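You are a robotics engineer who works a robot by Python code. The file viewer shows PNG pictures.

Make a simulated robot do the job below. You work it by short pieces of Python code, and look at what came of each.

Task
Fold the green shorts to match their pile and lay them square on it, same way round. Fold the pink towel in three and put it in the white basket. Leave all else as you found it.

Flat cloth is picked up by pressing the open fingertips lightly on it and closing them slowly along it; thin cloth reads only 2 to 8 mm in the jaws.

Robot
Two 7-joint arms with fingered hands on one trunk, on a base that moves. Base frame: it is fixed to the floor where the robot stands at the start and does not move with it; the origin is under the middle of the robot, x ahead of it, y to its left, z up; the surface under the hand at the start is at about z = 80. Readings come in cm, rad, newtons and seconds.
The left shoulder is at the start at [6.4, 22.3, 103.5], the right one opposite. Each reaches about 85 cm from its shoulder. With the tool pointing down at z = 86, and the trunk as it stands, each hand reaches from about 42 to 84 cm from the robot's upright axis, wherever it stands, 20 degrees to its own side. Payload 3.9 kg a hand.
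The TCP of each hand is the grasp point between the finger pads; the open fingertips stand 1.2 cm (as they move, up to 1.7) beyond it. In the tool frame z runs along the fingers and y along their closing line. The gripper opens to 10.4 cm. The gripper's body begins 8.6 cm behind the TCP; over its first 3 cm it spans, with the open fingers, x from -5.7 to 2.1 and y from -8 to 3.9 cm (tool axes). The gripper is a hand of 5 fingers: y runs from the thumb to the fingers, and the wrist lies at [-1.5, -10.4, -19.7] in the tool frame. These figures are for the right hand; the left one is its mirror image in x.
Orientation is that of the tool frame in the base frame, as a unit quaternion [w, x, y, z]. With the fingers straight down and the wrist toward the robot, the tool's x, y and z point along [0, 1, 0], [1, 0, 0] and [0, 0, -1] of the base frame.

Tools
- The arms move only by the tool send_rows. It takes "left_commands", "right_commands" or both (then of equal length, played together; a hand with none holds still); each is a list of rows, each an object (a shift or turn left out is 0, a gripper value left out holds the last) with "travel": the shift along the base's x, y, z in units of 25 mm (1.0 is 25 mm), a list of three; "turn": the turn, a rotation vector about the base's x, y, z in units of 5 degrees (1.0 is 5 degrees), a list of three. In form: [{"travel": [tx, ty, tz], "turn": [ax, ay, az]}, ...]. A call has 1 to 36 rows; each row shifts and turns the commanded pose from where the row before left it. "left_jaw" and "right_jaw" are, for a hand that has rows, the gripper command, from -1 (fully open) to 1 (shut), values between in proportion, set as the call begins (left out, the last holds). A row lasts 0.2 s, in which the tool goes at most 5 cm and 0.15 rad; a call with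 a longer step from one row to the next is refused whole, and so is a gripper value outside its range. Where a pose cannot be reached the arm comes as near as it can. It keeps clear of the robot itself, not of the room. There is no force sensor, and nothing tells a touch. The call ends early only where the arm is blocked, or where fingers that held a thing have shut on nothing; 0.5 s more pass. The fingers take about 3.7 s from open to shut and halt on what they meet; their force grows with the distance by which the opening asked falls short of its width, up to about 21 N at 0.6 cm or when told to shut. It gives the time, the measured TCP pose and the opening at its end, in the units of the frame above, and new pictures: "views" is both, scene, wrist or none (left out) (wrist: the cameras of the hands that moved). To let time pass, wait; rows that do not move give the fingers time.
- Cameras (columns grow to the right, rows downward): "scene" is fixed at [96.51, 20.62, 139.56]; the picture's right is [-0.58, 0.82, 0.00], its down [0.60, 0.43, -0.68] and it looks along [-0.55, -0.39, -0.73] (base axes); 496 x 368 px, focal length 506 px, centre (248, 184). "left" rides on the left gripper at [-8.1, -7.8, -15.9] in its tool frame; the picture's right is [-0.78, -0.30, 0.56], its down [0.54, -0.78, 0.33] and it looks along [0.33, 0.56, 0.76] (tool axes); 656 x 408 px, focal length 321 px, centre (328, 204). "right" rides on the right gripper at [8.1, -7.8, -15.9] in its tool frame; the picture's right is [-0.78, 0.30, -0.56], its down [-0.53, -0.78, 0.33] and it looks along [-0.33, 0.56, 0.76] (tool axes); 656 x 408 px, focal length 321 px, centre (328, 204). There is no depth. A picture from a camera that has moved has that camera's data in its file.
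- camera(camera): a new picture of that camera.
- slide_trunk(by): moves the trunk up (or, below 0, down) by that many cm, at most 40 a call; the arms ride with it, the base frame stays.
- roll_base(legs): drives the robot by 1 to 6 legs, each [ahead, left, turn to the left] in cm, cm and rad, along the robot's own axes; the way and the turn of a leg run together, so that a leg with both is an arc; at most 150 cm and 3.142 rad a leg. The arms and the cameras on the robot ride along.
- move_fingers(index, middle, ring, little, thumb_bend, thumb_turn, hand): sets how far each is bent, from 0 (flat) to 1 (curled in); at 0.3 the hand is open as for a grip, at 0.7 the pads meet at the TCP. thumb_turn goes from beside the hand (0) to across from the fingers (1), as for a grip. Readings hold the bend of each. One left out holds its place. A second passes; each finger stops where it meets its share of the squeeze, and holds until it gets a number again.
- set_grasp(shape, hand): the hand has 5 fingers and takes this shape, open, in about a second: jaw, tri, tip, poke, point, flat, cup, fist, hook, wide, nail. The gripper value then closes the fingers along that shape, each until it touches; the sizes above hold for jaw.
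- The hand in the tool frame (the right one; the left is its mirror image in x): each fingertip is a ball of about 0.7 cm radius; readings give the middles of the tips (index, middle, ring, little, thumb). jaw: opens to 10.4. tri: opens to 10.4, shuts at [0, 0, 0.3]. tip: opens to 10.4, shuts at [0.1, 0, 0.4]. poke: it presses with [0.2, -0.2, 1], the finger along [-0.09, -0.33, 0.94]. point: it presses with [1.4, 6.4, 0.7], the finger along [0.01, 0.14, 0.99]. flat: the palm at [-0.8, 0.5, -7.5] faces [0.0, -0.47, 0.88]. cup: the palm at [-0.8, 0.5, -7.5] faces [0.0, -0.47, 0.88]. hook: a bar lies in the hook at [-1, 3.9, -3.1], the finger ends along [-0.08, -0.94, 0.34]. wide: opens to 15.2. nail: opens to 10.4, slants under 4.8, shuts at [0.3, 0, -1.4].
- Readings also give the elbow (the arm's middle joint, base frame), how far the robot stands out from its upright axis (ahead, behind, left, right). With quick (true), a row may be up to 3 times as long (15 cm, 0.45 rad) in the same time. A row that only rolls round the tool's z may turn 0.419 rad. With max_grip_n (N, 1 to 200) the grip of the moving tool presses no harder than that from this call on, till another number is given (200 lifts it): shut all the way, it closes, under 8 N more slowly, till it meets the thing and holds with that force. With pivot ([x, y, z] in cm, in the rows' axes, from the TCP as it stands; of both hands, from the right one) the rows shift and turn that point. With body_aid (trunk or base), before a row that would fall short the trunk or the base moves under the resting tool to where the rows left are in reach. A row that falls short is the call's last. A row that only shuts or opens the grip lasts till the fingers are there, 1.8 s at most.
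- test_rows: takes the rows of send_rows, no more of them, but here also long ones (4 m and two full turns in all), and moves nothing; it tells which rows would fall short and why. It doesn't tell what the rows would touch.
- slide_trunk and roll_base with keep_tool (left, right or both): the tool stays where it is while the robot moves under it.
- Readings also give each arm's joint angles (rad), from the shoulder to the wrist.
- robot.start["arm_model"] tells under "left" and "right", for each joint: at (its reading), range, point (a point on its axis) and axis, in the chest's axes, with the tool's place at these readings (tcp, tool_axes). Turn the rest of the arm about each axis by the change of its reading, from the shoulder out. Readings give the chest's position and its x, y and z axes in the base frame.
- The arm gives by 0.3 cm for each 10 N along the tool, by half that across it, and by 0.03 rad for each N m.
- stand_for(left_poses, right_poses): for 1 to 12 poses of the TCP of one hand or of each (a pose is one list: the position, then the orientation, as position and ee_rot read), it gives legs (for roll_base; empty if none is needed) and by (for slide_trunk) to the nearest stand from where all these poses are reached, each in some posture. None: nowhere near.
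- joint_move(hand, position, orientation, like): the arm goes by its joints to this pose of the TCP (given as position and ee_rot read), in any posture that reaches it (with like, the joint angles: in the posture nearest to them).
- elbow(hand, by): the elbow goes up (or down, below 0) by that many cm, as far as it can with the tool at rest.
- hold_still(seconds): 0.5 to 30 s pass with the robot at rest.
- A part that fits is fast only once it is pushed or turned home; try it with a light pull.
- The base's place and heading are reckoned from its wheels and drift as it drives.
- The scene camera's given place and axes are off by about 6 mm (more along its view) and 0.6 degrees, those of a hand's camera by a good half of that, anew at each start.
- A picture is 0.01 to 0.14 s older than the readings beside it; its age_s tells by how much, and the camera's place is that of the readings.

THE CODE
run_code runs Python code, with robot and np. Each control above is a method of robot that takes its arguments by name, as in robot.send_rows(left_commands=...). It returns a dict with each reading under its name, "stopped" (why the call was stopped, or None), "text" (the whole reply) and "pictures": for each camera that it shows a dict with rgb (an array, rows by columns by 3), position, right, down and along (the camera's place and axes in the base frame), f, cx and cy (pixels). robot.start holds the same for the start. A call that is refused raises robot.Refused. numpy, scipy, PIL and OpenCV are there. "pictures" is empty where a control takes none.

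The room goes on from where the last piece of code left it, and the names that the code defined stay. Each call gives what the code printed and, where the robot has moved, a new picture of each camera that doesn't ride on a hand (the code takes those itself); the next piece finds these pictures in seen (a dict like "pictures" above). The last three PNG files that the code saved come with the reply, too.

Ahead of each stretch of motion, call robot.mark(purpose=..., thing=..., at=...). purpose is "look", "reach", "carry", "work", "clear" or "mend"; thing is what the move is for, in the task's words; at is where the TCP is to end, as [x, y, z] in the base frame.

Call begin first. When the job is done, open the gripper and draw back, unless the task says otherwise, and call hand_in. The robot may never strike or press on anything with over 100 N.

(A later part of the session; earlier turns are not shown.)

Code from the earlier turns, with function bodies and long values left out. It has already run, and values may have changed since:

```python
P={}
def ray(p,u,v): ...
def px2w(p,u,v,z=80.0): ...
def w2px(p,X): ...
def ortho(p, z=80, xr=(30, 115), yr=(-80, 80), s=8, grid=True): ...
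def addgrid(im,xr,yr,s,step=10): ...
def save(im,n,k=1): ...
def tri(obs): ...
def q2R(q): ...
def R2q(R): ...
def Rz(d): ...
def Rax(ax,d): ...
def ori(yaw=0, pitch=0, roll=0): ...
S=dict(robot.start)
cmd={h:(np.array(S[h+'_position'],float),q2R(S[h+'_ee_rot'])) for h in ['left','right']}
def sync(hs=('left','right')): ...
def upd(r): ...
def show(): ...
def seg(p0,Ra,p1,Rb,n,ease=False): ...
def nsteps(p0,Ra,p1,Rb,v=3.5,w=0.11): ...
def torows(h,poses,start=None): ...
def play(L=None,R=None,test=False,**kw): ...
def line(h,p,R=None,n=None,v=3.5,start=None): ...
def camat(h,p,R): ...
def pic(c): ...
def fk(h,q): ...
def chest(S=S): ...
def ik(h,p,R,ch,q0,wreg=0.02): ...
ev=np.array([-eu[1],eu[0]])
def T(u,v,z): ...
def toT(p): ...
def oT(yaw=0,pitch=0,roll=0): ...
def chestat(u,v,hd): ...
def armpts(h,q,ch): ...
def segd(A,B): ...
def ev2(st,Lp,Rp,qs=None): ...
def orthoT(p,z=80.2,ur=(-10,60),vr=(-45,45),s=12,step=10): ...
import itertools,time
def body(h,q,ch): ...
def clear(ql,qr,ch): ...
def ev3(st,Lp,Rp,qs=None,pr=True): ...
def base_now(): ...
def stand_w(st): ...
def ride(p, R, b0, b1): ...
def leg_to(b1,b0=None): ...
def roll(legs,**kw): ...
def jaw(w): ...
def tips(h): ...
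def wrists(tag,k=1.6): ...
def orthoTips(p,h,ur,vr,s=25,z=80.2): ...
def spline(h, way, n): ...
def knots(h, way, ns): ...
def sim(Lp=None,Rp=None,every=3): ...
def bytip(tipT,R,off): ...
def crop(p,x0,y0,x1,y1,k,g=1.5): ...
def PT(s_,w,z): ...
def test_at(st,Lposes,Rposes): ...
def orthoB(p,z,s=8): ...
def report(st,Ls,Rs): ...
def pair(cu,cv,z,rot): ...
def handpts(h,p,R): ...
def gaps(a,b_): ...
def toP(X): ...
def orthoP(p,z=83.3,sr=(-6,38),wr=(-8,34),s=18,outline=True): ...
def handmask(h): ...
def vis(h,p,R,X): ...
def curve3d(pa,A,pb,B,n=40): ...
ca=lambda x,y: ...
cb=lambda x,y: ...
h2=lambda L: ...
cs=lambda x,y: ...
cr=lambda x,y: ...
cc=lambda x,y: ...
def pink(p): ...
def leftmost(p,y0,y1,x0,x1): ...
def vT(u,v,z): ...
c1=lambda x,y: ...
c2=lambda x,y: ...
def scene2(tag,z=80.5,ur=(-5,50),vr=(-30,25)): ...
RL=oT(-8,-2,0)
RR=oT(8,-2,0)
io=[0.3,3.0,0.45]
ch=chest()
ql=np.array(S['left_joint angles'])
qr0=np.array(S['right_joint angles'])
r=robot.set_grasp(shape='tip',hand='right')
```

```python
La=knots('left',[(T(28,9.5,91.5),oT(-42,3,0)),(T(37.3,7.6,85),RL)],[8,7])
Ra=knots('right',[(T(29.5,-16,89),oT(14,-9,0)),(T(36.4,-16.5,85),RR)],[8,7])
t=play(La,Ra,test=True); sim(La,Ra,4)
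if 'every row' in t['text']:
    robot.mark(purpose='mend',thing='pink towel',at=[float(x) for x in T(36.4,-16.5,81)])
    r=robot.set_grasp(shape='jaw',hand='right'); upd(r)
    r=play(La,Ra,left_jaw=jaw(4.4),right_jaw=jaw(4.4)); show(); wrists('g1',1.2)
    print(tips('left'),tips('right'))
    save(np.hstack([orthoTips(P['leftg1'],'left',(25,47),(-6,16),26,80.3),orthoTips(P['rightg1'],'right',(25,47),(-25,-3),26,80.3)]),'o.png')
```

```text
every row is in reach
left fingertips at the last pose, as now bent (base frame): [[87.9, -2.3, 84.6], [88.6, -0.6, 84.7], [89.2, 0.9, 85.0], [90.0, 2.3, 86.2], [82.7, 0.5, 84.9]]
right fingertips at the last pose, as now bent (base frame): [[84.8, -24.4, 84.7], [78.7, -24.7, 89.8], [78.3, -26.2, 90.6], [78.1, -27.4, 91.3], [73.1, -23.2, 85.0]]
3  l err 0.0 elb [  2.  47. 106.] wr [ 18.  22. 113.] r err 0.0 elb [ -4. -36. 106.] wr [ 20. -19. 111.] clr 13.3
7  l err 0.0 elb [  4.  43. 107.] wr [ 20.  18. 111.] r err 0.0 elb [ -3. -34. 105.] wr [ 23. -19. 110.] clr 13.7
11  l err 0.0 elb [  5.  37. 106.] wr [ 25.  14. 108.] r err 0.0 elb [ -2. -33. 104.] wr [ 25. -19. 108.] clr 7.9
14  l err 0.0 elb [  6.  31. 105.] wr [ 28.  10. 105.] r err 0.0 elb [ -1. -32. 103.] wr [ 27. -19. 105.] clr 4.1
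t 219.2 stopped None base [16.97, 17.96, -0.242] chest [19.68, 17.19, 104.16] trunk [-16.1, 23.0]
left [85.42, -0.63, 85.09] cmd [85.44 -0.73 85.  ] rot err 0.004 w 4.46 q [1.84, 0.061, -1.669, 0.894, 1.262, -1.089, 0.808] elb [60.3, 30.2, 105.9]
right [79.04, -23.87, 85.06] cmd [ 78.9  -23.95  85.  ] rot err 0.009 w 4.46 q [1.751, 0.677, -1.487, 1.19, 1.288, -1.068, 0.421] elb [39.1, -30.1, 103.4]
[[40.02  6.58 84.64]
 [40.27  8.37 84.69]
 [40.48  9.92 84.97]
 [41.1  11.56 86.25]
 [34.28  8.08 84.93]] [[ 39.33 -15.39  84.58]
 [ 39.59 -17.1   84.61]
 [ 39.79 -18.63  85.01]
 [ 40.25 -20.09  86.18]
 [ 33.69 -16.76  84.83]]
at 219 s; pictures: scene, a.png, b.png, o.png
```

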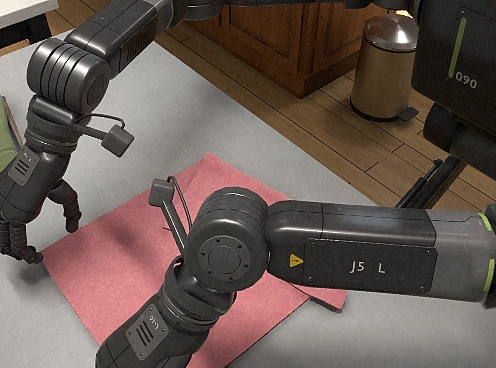

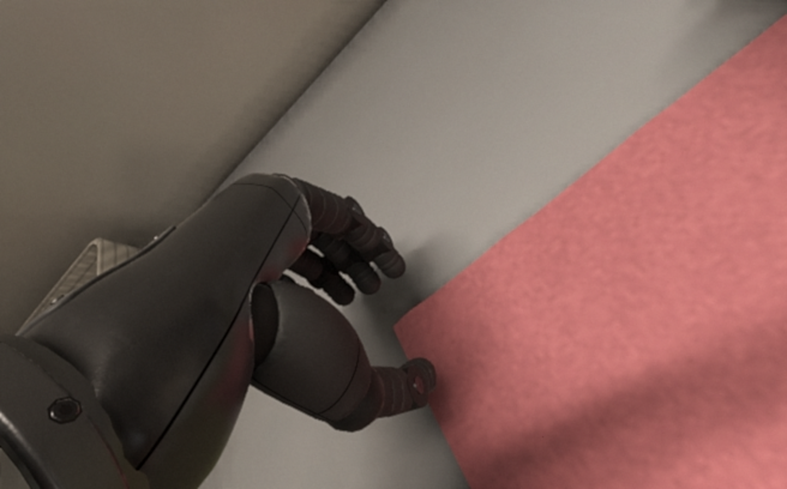

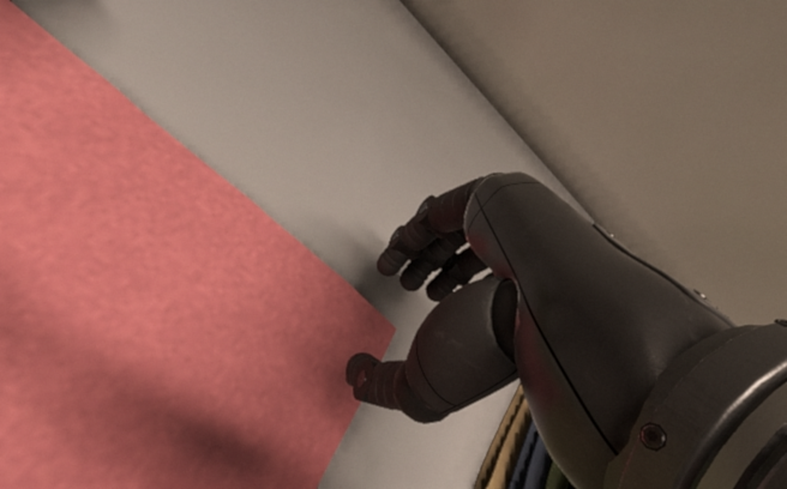

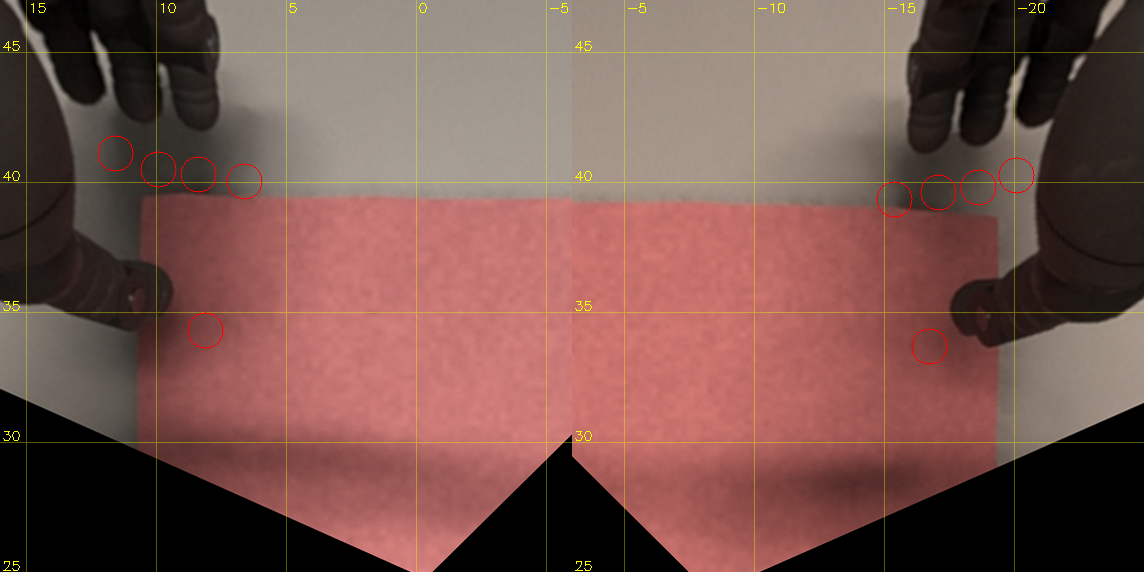

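```python
Ld=line('left',T(37.7,7.7,80.9),RL,n=5); Rd=line('right',T(36.8,-16.6,80.9),RR,n=5)
r=play(Ld,Rd); print(tips('left'),tips('right')); print(S['left_position'],S['right_position'])
```

```text
[[40.37  6.9  80.89]
 [40.75  8.45 80.92]
 [40.95 10.   81.2 ]
 [41.58 11.64 82.48]
 [34.76  8.19 81.14]] [[ 39.65 -15.45  80.77]
 [ 39.92 -17.16  80.79]
 [ 40.12 -18.7   81.18]
 [ 40.59 -20.16  82.35]
 [ 33.91 -16.88  81.08]]
[85.9, -0.65, 81.31] [79.34, -24.02, 81.25]
at 221 s; pictures: scene
```

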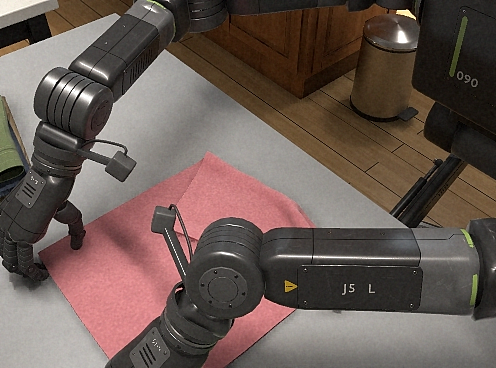

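```python
def closepath(h,shift,z1,n=8,hold=3):
    p,R=cmd[h]; y=R[:,1].copy(); y[2]=0; y/=np.linalg.norm(y)
    out=[]
    for i in range(1,n+1):
        q=p-y*shift*i/n; q[2]=p[2]+(z1-p[2])*i/n; out.append((q,R))
    return out+[out[-1]]*hold
r=play(closepath('left',2.1,81.05),closepath('right',2.1,81.0),left_jaw=1,right_jaw=1)
print(tips('left'),tips('right'))
Lu=line('left',cmd['left'][0]+[0,0,5],RL,n=4); Ru=line('right',cmd['right'][0]+[0,0,5],RR,n=4)
r=play(Lu,Ru); show(); wrists('g2',1.4)
```

```text
[[35.82  7.31 81.08]
 [36.14  9.13 80.91]
 [36.04 10.73 81.38]
 [36.32 12.21 82.62]
 [34.37  8.12 81.19]] [[ 35.38 -15.68  80.9 ]
 [ 35.37 -17.65  80.99]
 [ 35.07 -19.34  81.25]
 [ 35.57 -20.8   82.57]
 [ 33.81 -16.81  81.1 ]]
t 225.5 stopped None base [16.97, 17.96, -0.242] chest [19.65, 17.22, 104.23] trunk [-16.1, 23.0]
left [83.94, 0.24, 86.12] cmd [8.390e+01 4.000e-02 8.605e+01] rot err 0.003 w 0.0 q [1.864, 0.119, -1.672, 1.018, 1.251, -1.122, 0.871] elb [60.59, 32.1, 106.8]
right [77.35, -23.75, 86.1] cmd [ 77.17 -23.93  86.  ] rot err 0.006 w 0.0 q [1.759, 0.73, -1.475, 1.281, 1.279, -1.101, 0.456] elb [37.8, -31.1, 103.7]
at 225 s; pictures: scene, a.png, b.png
```

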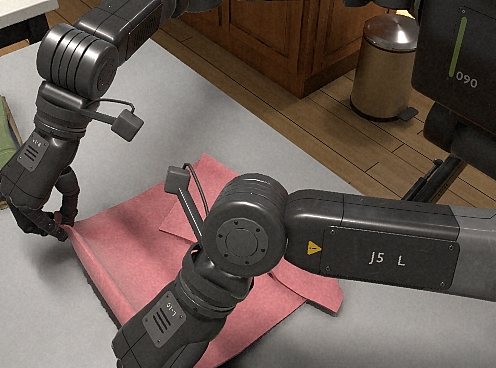

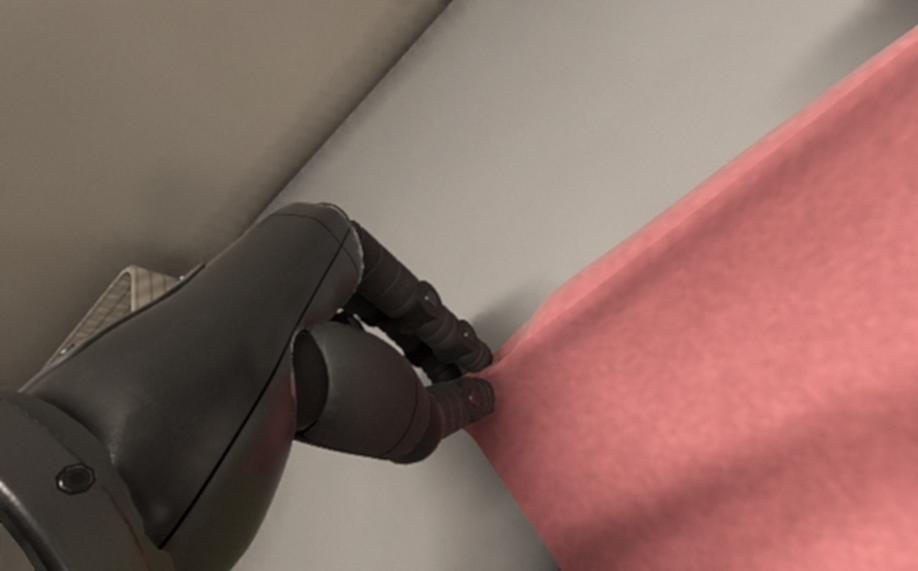

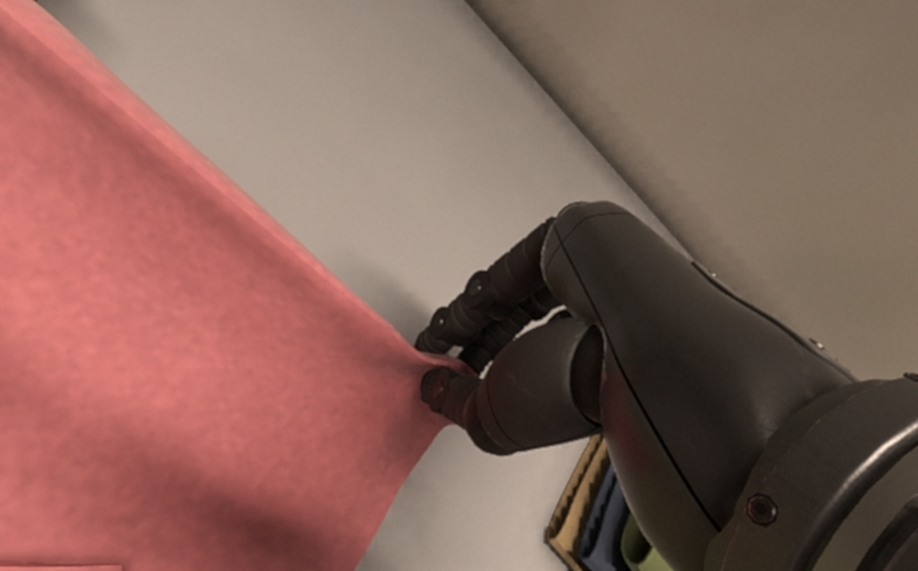

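```python
vc=1.5; hs=12.15
Lh=knots('left',[(T(37.5,10.3,101),oT(-12,14,0)),(T(41,12.8,117),oT(-16,34,0)),(T(43.5,vc+hs,129.5),oT(-18,52,0))],[6,6,9])
Rh=knots('right',[(T(37.0,10.3-2*hs,101),oT(8,12,0)),(T(40.8,12.8-2*hs,117),oT(9,30,0)),(T(43.5,vc-hs,129.5),oT(10,48,0))],[6,6,9])
t=play(Lh,Rh,test=True); q=sim(Lh,Rh,4); print({h:np.round(q[h],2) for h in q})
print([round(float(np.linalg.norm(a[0]-b[0])),2) for a,b in zip(Lh,Rh)])
P['s_g2']=pic('scene'); save(crop(P['s_g2'],0,170,180,368,5,1.3),'s.png')
```

```text
every row is in reach
left fingertips at the last pose, as now bent (base frame): [[93.0, 3.0, 129.6], [94.0, 4.5, 129.5], [94.3, 6.2, 129.6], [94.4, 7.9, 130.4], [92.4, 4.0, 128.4]]
right fingertips at the last pose, as now bent (base frame): [[88.1, -18.9, 129.6], [87.8, -20.9, 129.5], [87.2, -22.5, 129.5], [86.2, -24.0, 130.4], [86.9, -19.7, 128.6]]
3  l err 0.0 elb [  5.  37. 111.] wr [ 24.  13. 114.] r err 0.0 elb [ -2. -33. 107.] wr [ 24. -18. 114.] clr 5.7
7  l err 0.0 elb [  3.  39. 114.] wr [ 23.  17. 121.] r err 0.0 elb [ -1. -31. 110.] wr [ 23. -17. 122.] clr 7.2
11  l err 0.0 elb [  2.  39. 117.] wr [ 22.  20. 128.] r err 0.0 elb [ -1. -29. 114.] wr [ 22. -16. 129.] clr 9.1
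15  l err 0.0 elb [  2.  38. 118.] wr [ 23.  21. 132.] r err 0.0 elb [ -0. -26. 116.] wr [ 23. -16. 133.] clr 10.0
19  l err 0.0 elb [  1.  37. 119.] wr [ 23.  22. 133.] r err 0.0 elb [ -0. -25. 117.] wr [ 23. -16. 135.] clr 10.8
20  l err 0.0 elb [  1.  37. 119.] wr [ 23.  22. 133.] r err 0.0 elb [ -0. -25. 117.] wr [ 22. -16. 135.] clr 11.0
{'left': array([ 2.25,  0.24, -1.44,  0.84,  1.09, -0.62,  0.6 ]), 'right': array([ 2.2 ,  0.44, -1.26,  0.86,  1.14, -0.77,  0.34])}
[24.76, 24.63, 24.52, 24.43, 24.36, 24.31, 24.28, 24.27, 24.27, 24.28, 24.29, 24.3, 24.3, 24.3, 24.3, 24.3, 24.3, 24.3, 24.3, 24.3, 24.3]
at 225 s; pictures: scene, s.png
```

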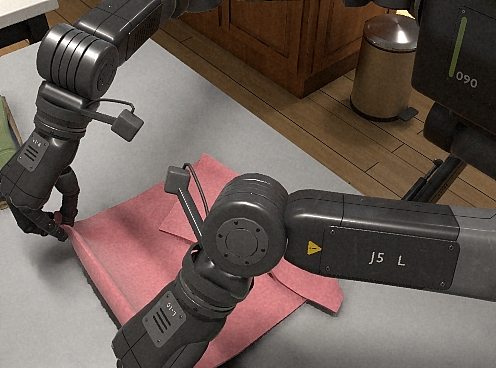

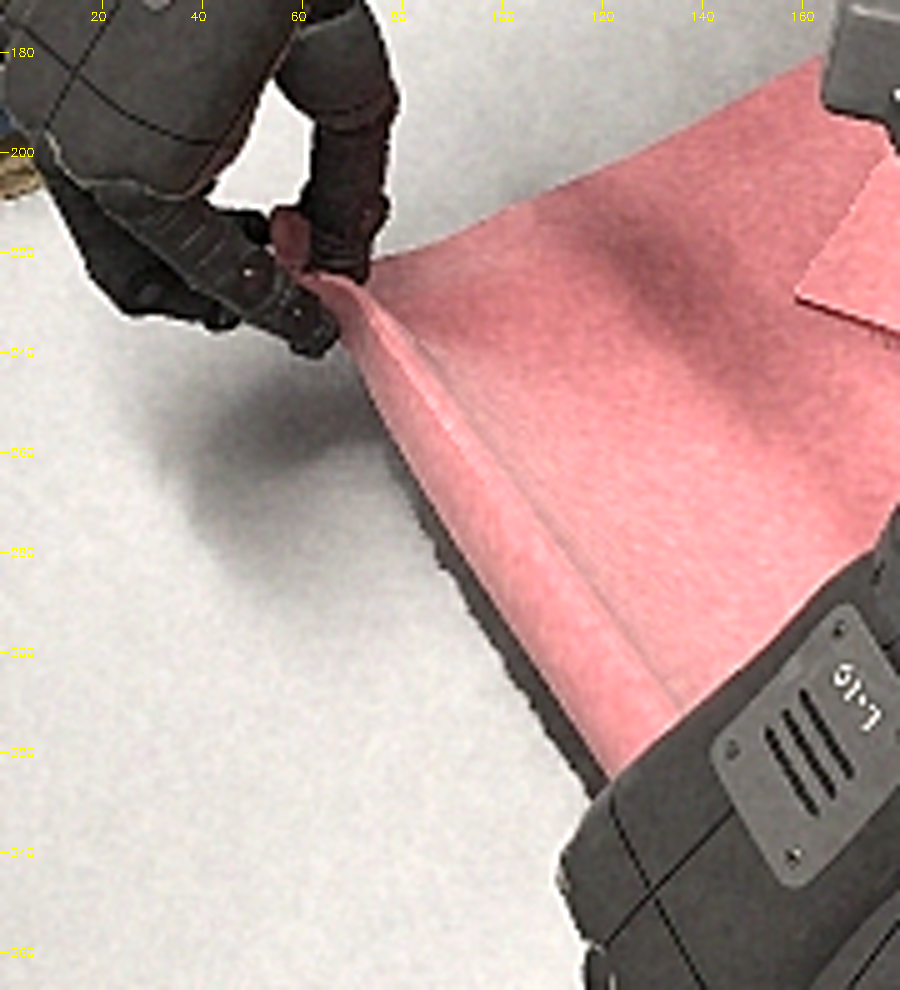

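```python
hs=12.35
Lh=knots('left',[(T(37.5,10.5,101),oT(-12,14,0)),(T(41,13,117),oT(-16,34,0)),(T(43.5,vc+hs,129.5),oT(-18,52,0))],[6,6,9])
Rh=knots('right',[(T(37.0,10.5-2*hs,101),oT(8,12,0)),(T(40.8,13-2*hs,117),oT(9,30,0)),(T(43.5,vc-hs,129.5),oT(10,48,0))],[6,6,9])
robot.mark(purpose='mend',thing='pink towel',at=[float(x) for x in Rh[-1][0]])
r=play(Lh,Rh); show(); wrists('h1',1.2); P['s_h1']=pic('scene'); save(P['s_h1']['rgb'],'s.png',2)
```

```text
t 230.2 stopped None base [16.97, 17.96, -0.242] chest [19.67, 17.29, 104.22] trunk [-16.1, 23.0]
left [93.06, 4.04, 129.54] cmd [ 92.94   3.88 129.5 ] rot err 0.008 w 0.0 q [2.253, 0.246, -1.443, 0.845, 1.115, -0.627, 0.588] elb [57.5, 37.1, 119.1]
right [87.33, -19.97, 129.51] cmd [ 87.13 -20.12 129.5 ] rot err 0.001 w 0.0 q [2.19, 0.438, -1.223, 0.86, 1.114, -0.789, 0.335] elb [41.3, -23.6, 116.9]
at 231 s; pictures: scene, a.png, b.png, s.png
```

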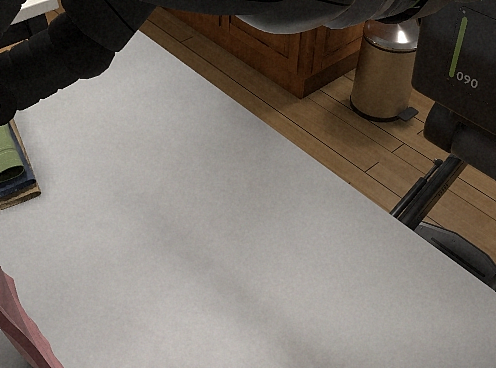

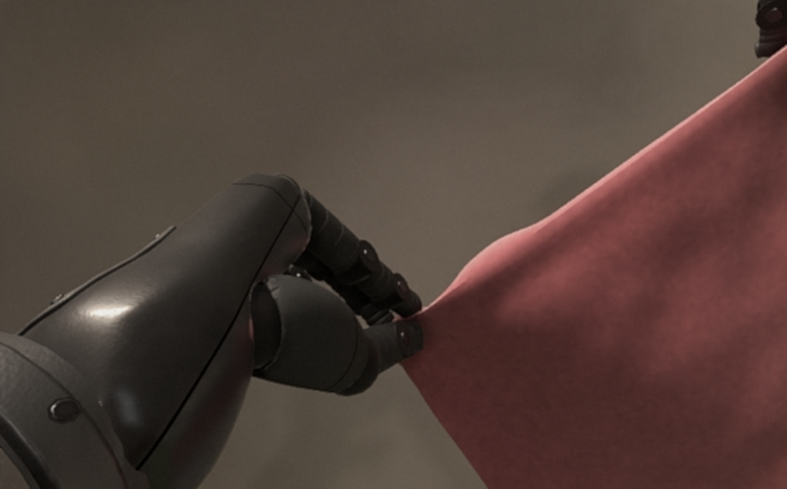

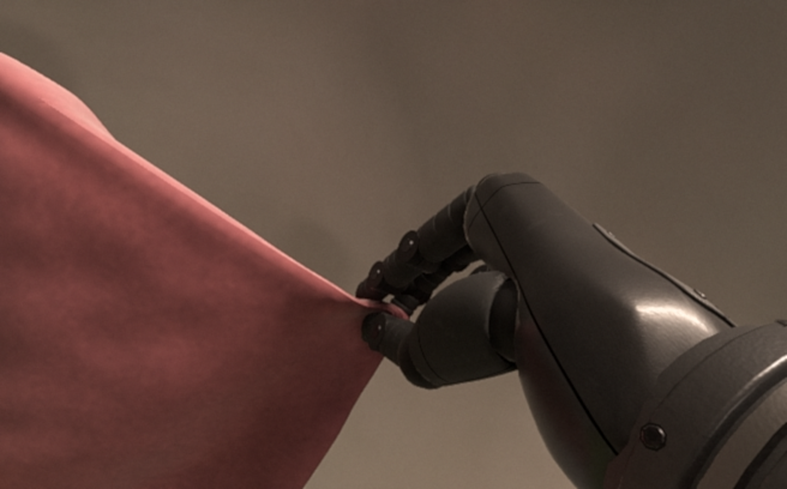

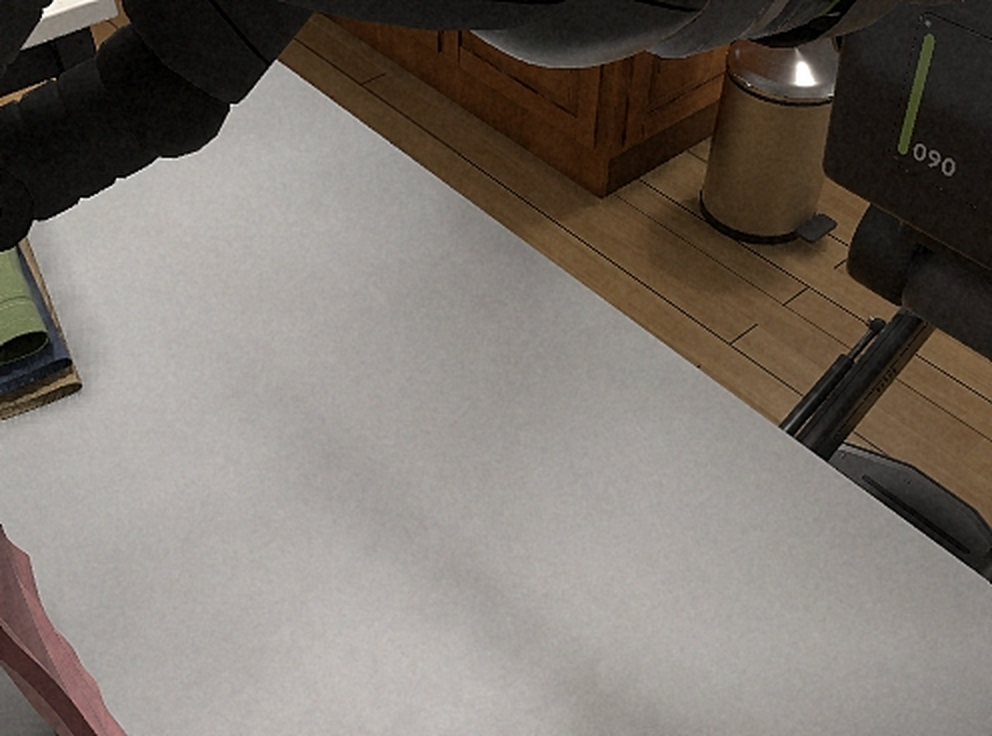

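```python
ims=[]
for i in range(3):
    p=pic('scene'); ims.append(crop(p,0,240,100,368,5,1.6)); time.sleep(0.35)
save(np.hstack(ims),'s.png')
for X in [(43.5,-13.5,83),(43.5,0,83),(43.5,-13.5,90),(43.5,-13.5,80),(41,-13.5,83),(43.5,-5,83)]:
    print(X,np.round(w2px(p,T(*X))))
```

```text
(43.5, -13.5, 83) [ 15. 294.]
(43.5, 0, 83) [ 65. 374.]
(43.5, -13.5, 90) [ -5. 263.]
(43.5, -13.5, 80) [ 23. 306.]
(41, -13.5, 83) [ 34. 283.]
(43.5, -5, 83) [ 45. 342.]
at 232 s; pictures: s.png
```

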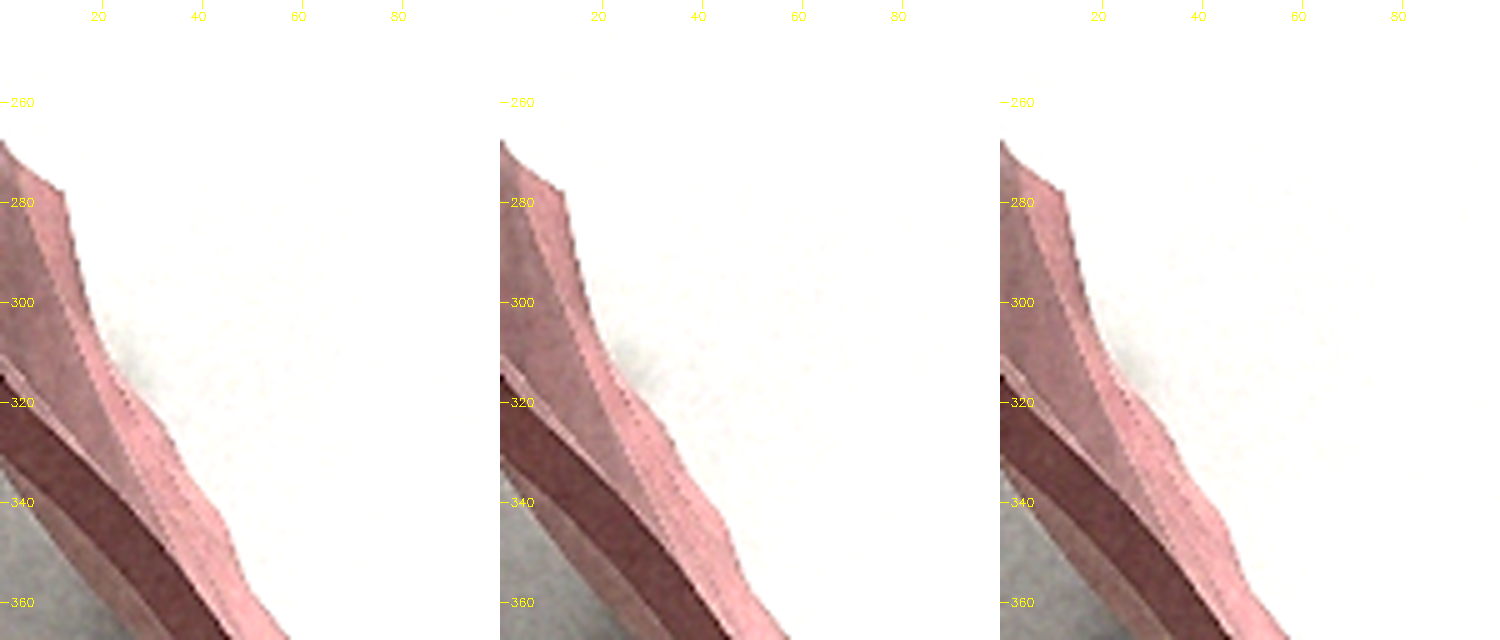

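```python
way=[(42.7,125,48,44),(25.5,108.5,22,18),(8.5,93,0,-3)]; ns=[3,10,10]
Ll=knots('left',[(T(u,vc+hs,z),oT(y,pl_,0)) for (u,z,pl_,pr_),y in zip(way,(-18,-16,-14))],ns)
Rl=knots('right',[(T(u,vc-hs,z),oT(y,pr_,0)) for (u,z,pl_,pr_),y in zip(way,(10,10,10))],ns)
t=play(Ll,Rl,test=True); q=sim(Ll,Rl,4); print({h:np.round(q[h],2) for h in q})
print([(round(toT(p)[0],1),round(p[2],1)) for p,R in Ll])
```

```text
every row is in reach
left fingertips at the last pose, as now bent (base frame): [[59.0, 11.5, 92.6], [59.7, 13.1, 92.5], [60.2, 14.7, 93.0], [61.0, 16.0, 94.2], [57.9, 12.7, 92.8]]
right fingertips at the last pose, as now bent (base frame): [[54.0, -10.8, 92.5], [53.7, -12.8, 92.5], [53.1, -14.4, 92.9], [53.1, -16.0, 94.2], [52.4, -11.6, 92.8]]
3  l err 0.0 elb [  2.  40. 117.] wr [ 22.  22. 130.] r err 0.0 elb [ -0. -28. 115.] wr [ 22. -16. 131.] clr 11.1
7  l err 0.0 elb [  0.  44. 117.] wr [ 17.  21. 127.] r err 0.0 elb [ -3. -32. 113.] wr [ 17. -16. 128.] clr 10.2
11  l err 0.0 elb [ -1.  47. 117.] wr [ 11.  20. 124.] r err 0.0 elb [ -6. -36. 111.] wr [ 11. -15. 125.] clr 9.1
15  l err 0.0 elb [ -2.  48. 116.] wr [  6.  19. 120.] r err 0.0 elb [ -8. -39. 110.] wr [  7. -15. 121.] clr 8.0
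19  l err 0.0 elb [ -1.  49. 116.] wr [  2.  19. 116.] r err 0.0 elb [-11. -40. 108.] wr [  2. -14. 117.] clr 6.9
22  l err 0.0 elb [ -1.  48. 115.] wr [ -1.  18. 113.] r err 0.0 elb [-12. -41. 107.] wr [ -0. -14. 113.] clr 6.0
{'left': array([ 2.17,  0.58, -1.64,  2.25,  1.29, -1.4 ,  1.49]), 'right': array([ 1.97,  1.12, -1.41,  2.33,  1.36, -1.45,  1.05])}
[(np.float64(43.4), np.float64(128.0)), (np.float64(43.1), np.float64(126.5)), (np.float64(42.7), np.float64(125.0)), (np.float64(42.0), np.float64(123.4)), (np.float64(40.9), np.float64(121.8)), (np.float64(39.5), np.float64(120.2)), (np.float64(37.7), np.float64(118.5)), (np.float64(35.7), np.float64(116.8)), (np.float64(33.6), np.float64(115.1)), (np.float64(31.5), np.float64(113.4)), (np.float64(29.3), np.float64(111.8)), (np.float64(27.3), np.float64(110.1)), (np.float64(25.5), np.float64(108.5)), (np.float64(23.8), np.float64(106.9)), (np.float64(22.1), np.float64(105.3)), (np.float64(20.4), np.float64(103.7)), (np.float64(18.7), np.float64(102.2)), (np.float64(17.0), np.float64(100.6)), (np.float64(15.3), np.float64(99.1)), (np.float64(13.6), np.float64(97.5)), (np.float64(11.9), np.float64(96.0)), (np.float64(10.2), np.float64(94.5)), (np.float64(8.5), np.float64(93.0))]
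at 232 s; pictures: scene
```

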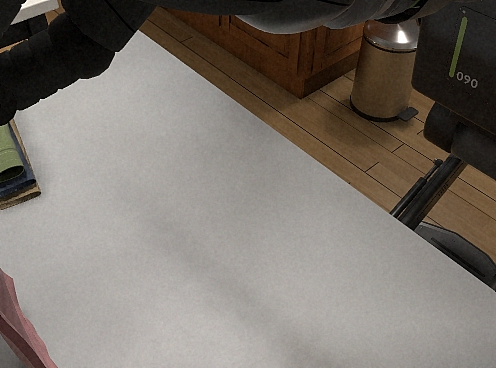

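```python
way=[(41.5,125,48,44),(24.5,108.3,22,18),(8.3,93,0,-3)]; ns=[4,9,10]
Ll=knots('left',[(T(u,vc+hs,z),oT(y,pl_,0)) for (u,z,pl_,pr_),y in zip(way,(-18,-16,-14))],ns)
Rl=knots('right',[(T(u,vc-hs,z),oT(y,pr_,0)) for (u,z,pl_,pr_),y in zip(way,(10,10,10))],ns)
robot.mark(purpose='work',thing='pink towel',at=[float(x) for x in Rl[-1][0]])
r=play(Ll[:14],Rl[:14]); show(); wrists('h2',1.2); scene2('h2',80.3,(-5,50),(-25,30))
```

```text
t 236.1 stopped None base [16.97, 17.96, -0.242] chest [19.54, 17.31, 104.22] trunk [-16.1, 23.0]
left [72.8, 9.04, 106.82] cmd [ 72.78   8.76 106.63] rot err 0.004 w 0.0 q [2.239, 0.597, -1.552, 1.873, 1.166, -1.234, 1.14] elb [56.9, 48.3, 116.6]
right [67.15, -15.08, 106.68] cmd [ 66.98 -15.25 106.63] rot err 0.009 w 0.0 q [2.079, 0.925, -1.333, 1.895, 1.236, -1.333, 0.824] elb [31.1, -34.3, 110.7]
at 237 s; pictures: scene, a.png, b.png, s.png
```

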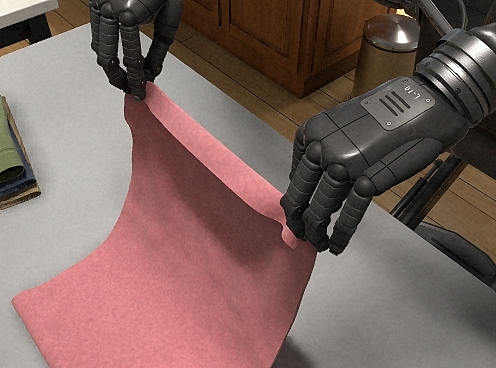

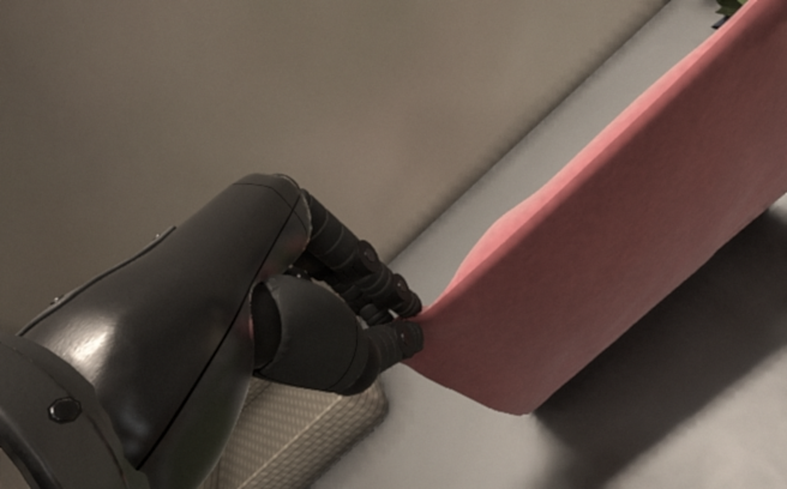

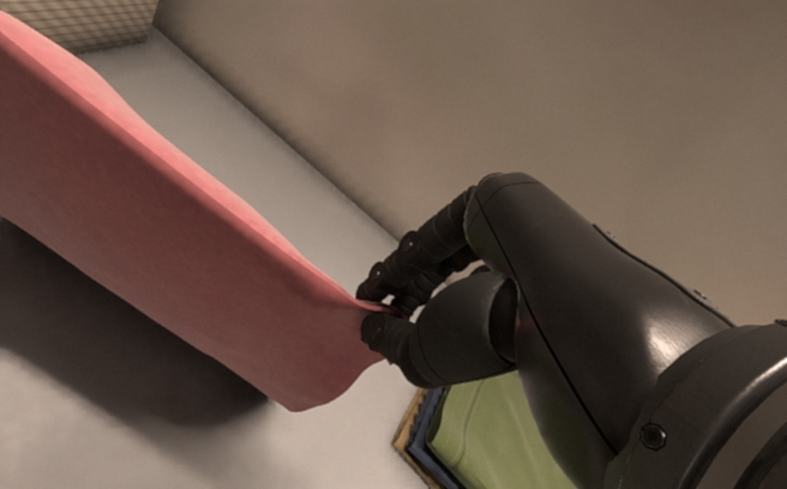

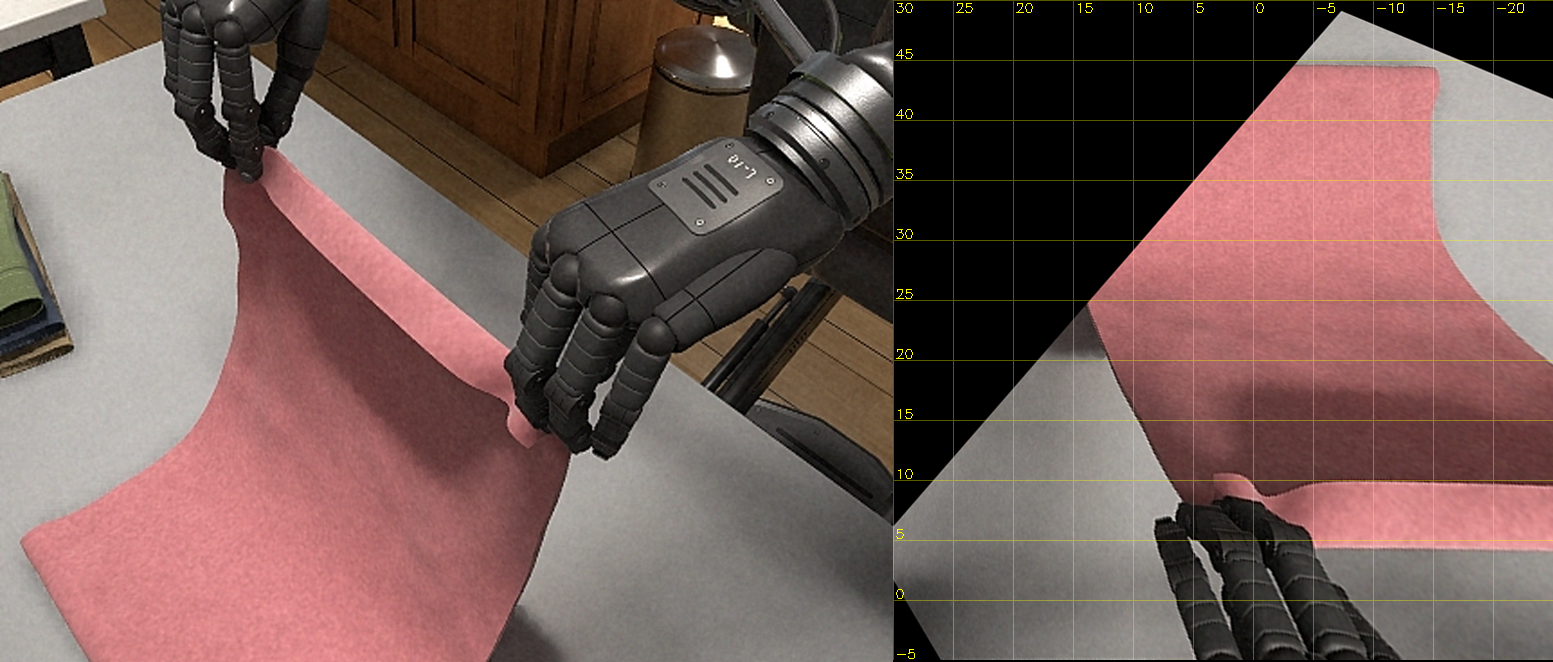

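```python
ps=P['s_h2']; save(crop(ps,0,250,120,368,7,1.2),'s.png')
save(crop(P['righth2'],150,200,400,408,4,1.5),'b.png')
save(crop(P['lefth2'],280,200,560,408,3.5,1.5),'a.png')
# right edge assumed in plane v=-13.8
pts=[]
for a in [(13,300),(20,291),(40,284),(70,270),(100,248),(118,217),(131,180),(133,140),(125,115),(126,97)]:
    d=ray(ps,*a); v0=toT(ps['position'])[1]; X=ps['position']+d*(-14.5-v0)/(d[:2]@ev); pts.append([toT(X)[0],X[2]])
pts=np.array(pts); print(np.round(pts,1)); print(np.linalg.norm(np.diff(pts,axis=0),axis=1).sum())
```

```text
[[ 44.1  81. ]
 [ 42.8  81.8]
 [ 40.4  80.9]
 [ 36.2  80.1]
 [ 31.3  80.8]
 [ 27.5  84.7]
 [ 24.4  90. ]
 [ 22.8  96.4]
 [ 23.1 100.6]
 [ 22.5 102.9]]
38.153286836650466
at 237 s; pictures: s.png, b.png, a.png
```

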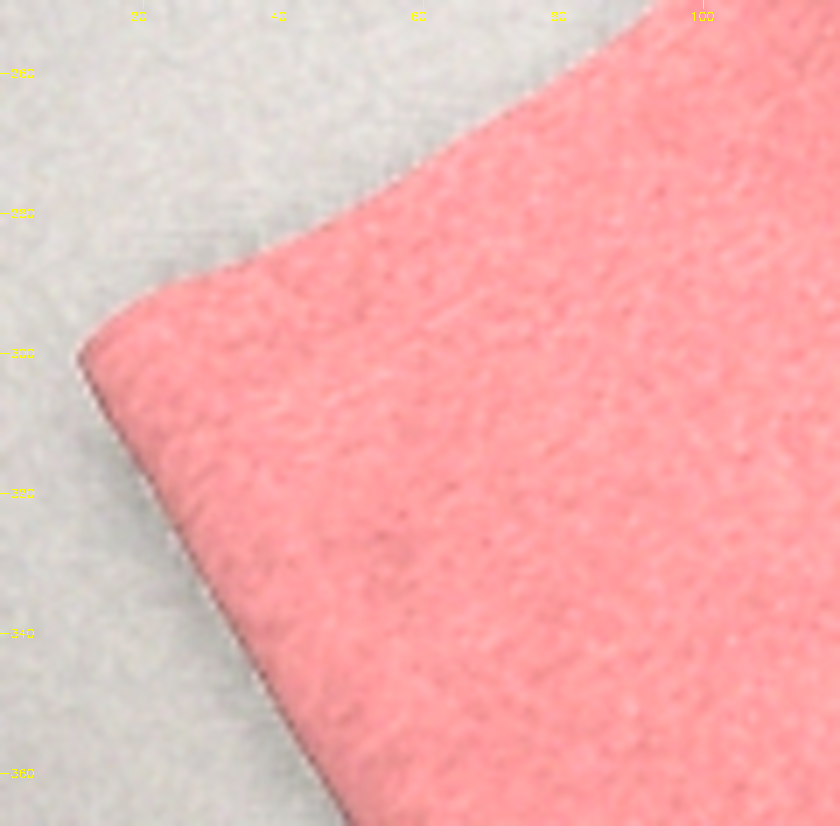

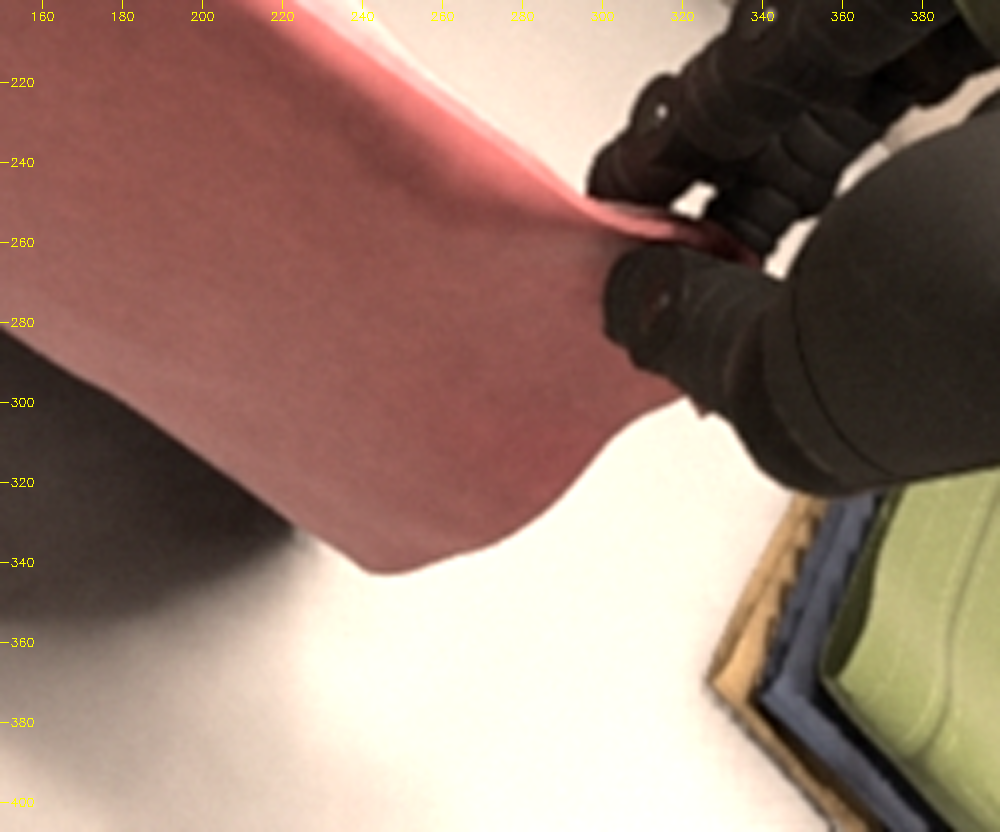

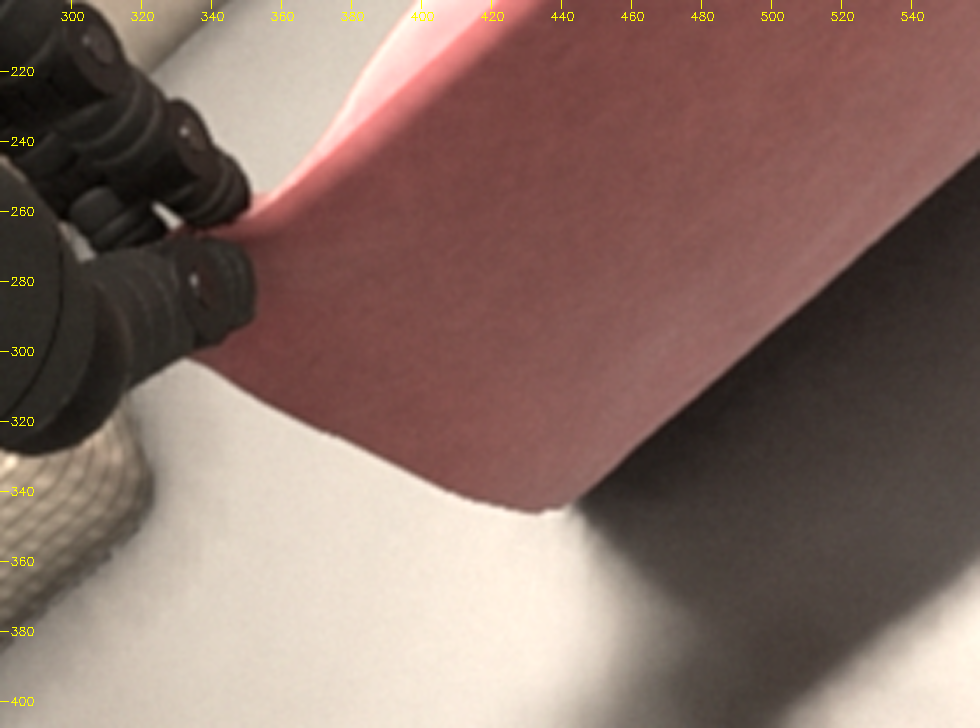

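```python
Lx=line('left',T(13,vc+hs,106),oT(-15,12,0),n=8); Rx_=line('right',T(13,vc-hs,106),oT(10,9,0),n=8)
t=play(Lx,Rx_,test=True)
if 'every row' in t['text']:
    robot.mark(purpose='mend',thing='pink towel',at=[float(x) for x in Rx_[-1][0]])
    r=play(Lx,Rx_); show(); wrists('h3',1.2); scene2('h3',80.3,(-5,50),(-25,30))
```

```text
every row is in reach
left fingertips at the last pose, as now bent (base frame): [[63.4, 10.4, 105.7], [64.1, 12.1, 105.7], [64.6, 13.6, 106.1], [65.2, 15.0, 107.3], [62.4, 11.6, 105.5]]
right fingertips at the last pose, as now bent (base frame): [[58.4, -11.8, 105.6], [58.1, -13.8, 105.6], [57.5, -15.5, 105.9], [57.3, -17.1, 107.2], [56.9, -12.6, 105.7]]
t 239.3 stopped None base [16.97, 17.96, -0.242] chest [19.49, 17.32, 104.21] trunk [-16.1, 23.0]
left [63.35, 11.25, 106.13] cmd [ 63.29  11.05 106.  ] rot err 0.006 w 0.0 q [2.346, 0.614, -1.508, 2.073, 1.379, -1.408, 1.278] elb [55.2, 49.2, 119.1]
right [57.69, -12.83, 106.01] cmd [ 57.48 -12.95 106.  ] rot err 0.006 w 0.0 q [2.161, 1.021, -1.285, 2.121, 1.431, -1.518, 0.932] elb [27.7, -35.4, 111.4]
at 240 s; pictures: scene, a.png, b.png, s.png
```

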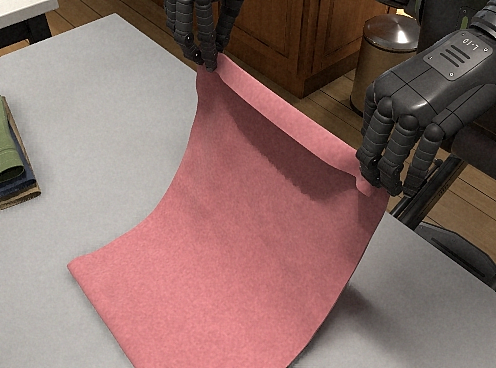

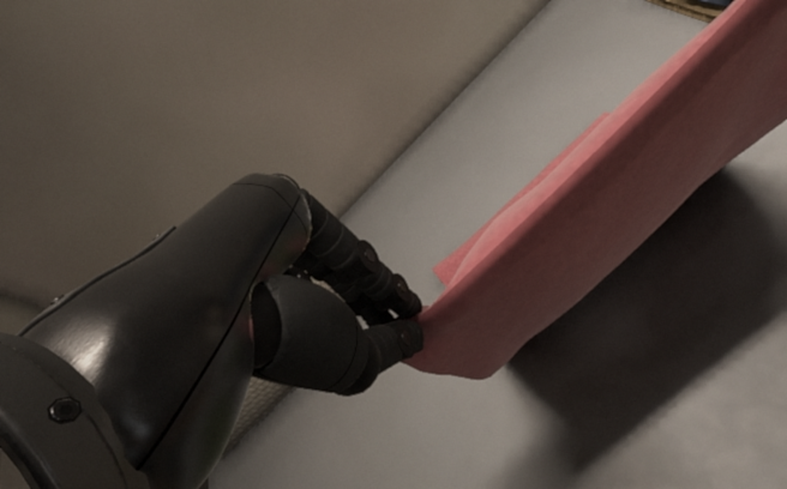

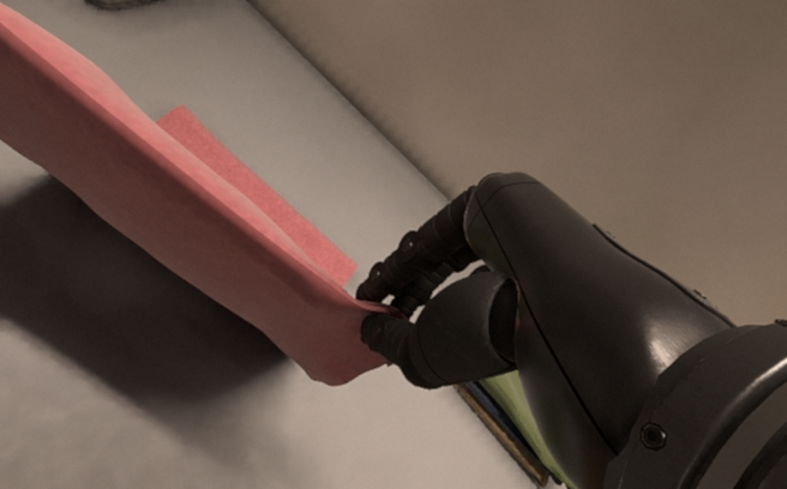

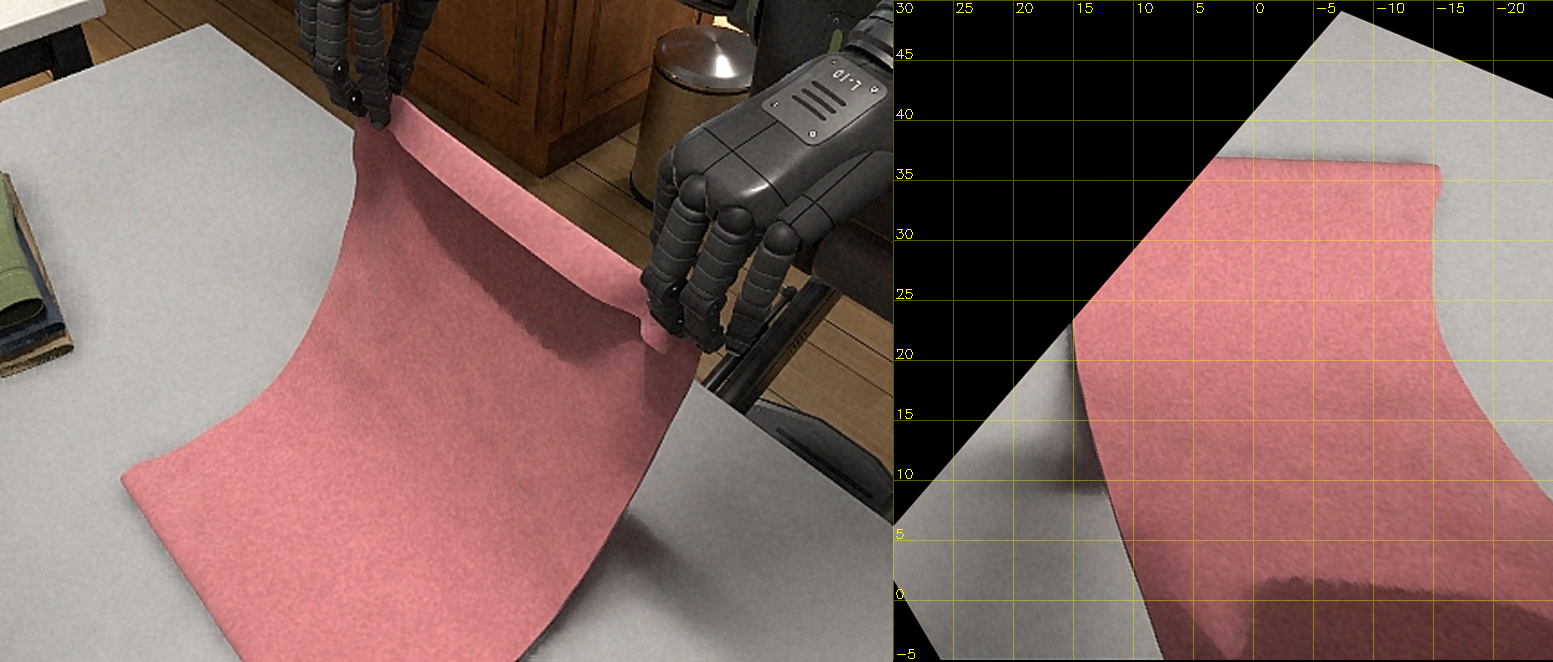

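```python
Lx=line('left',T(11.5,vc+hs,125),oT(-16,30,0),n=10); Rx_=line('right',T(11.5,vc-hs,125),oT(10,28,0),n=10)
t=play(Lx,Rx_,test=True); sim(Lx,Rx_,5)
if 'every row' in t['text']:
    robot.mark(purpose='mend',thing='pink towel',at=[float(x) for x in Rx_[-1][0]])
    r=play(Lx,Rx_); show(); wrists('h4',1.2); scene2('h4',80.3,(-5,50),(-25,30))
```

```text
every row is in reach
left fingertips at the last pose, as now bent (base frame): [[62.0, 10.7, 124.9], [62.8, 12.3, 124.8], [63.2, 13.9, 125.1], [63.5, 15.5, 126.2], [61.2, 11.9, 124.3]]
right fingertips at the last pose, as now bent (base frame): [[57.0, -11.5, 124.9], [56.8, -13.5, 124.8], [56.1, -15.1, 124.9], [55.4, -16.7, 126.1], [55.6, -12.3, 124.5]]
4  l err 0.0 elb [ -6.  49. 122.] wr [ -4.  20. 130.] r err 0.0 elb [-11. -39. 114.] wr [ -3. -15. 131.] clr 8.6
9  l err 0.0 elb [ -8.  48. 125.] wr [ -6.  21. 137.] r err 0.0 elb [-12. -38. 118.] wr [ -6. -16. 138.] clr 9.5
t 242.1 stopped None base [16.97, 17.96, -0.242] chest [19.41, 17.35, 104.25] trunk [-16.1, 23.0]
left [61.9, 11.52, 125.06] cmd [ 61.83  11.41 125.  ] rot err 0.007 w 0.0 q [2.578, 0.585, -1.326, 1.855, 1.403, -1.464, 1.117] elb [51.0, 49.5, 124.6]
right [56.22, -12.48, 125.04] cmd [ 56.03 -12.6  125.  ] rot err 0.003 w 0.0 q [2.436, 0.911, -1.131, 1.894, 1.435, -1.593, 0.836] elb [27.4, -33.1, 117.7]
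at 243 s; pictures: scene, a.png, b.png, s.png
```

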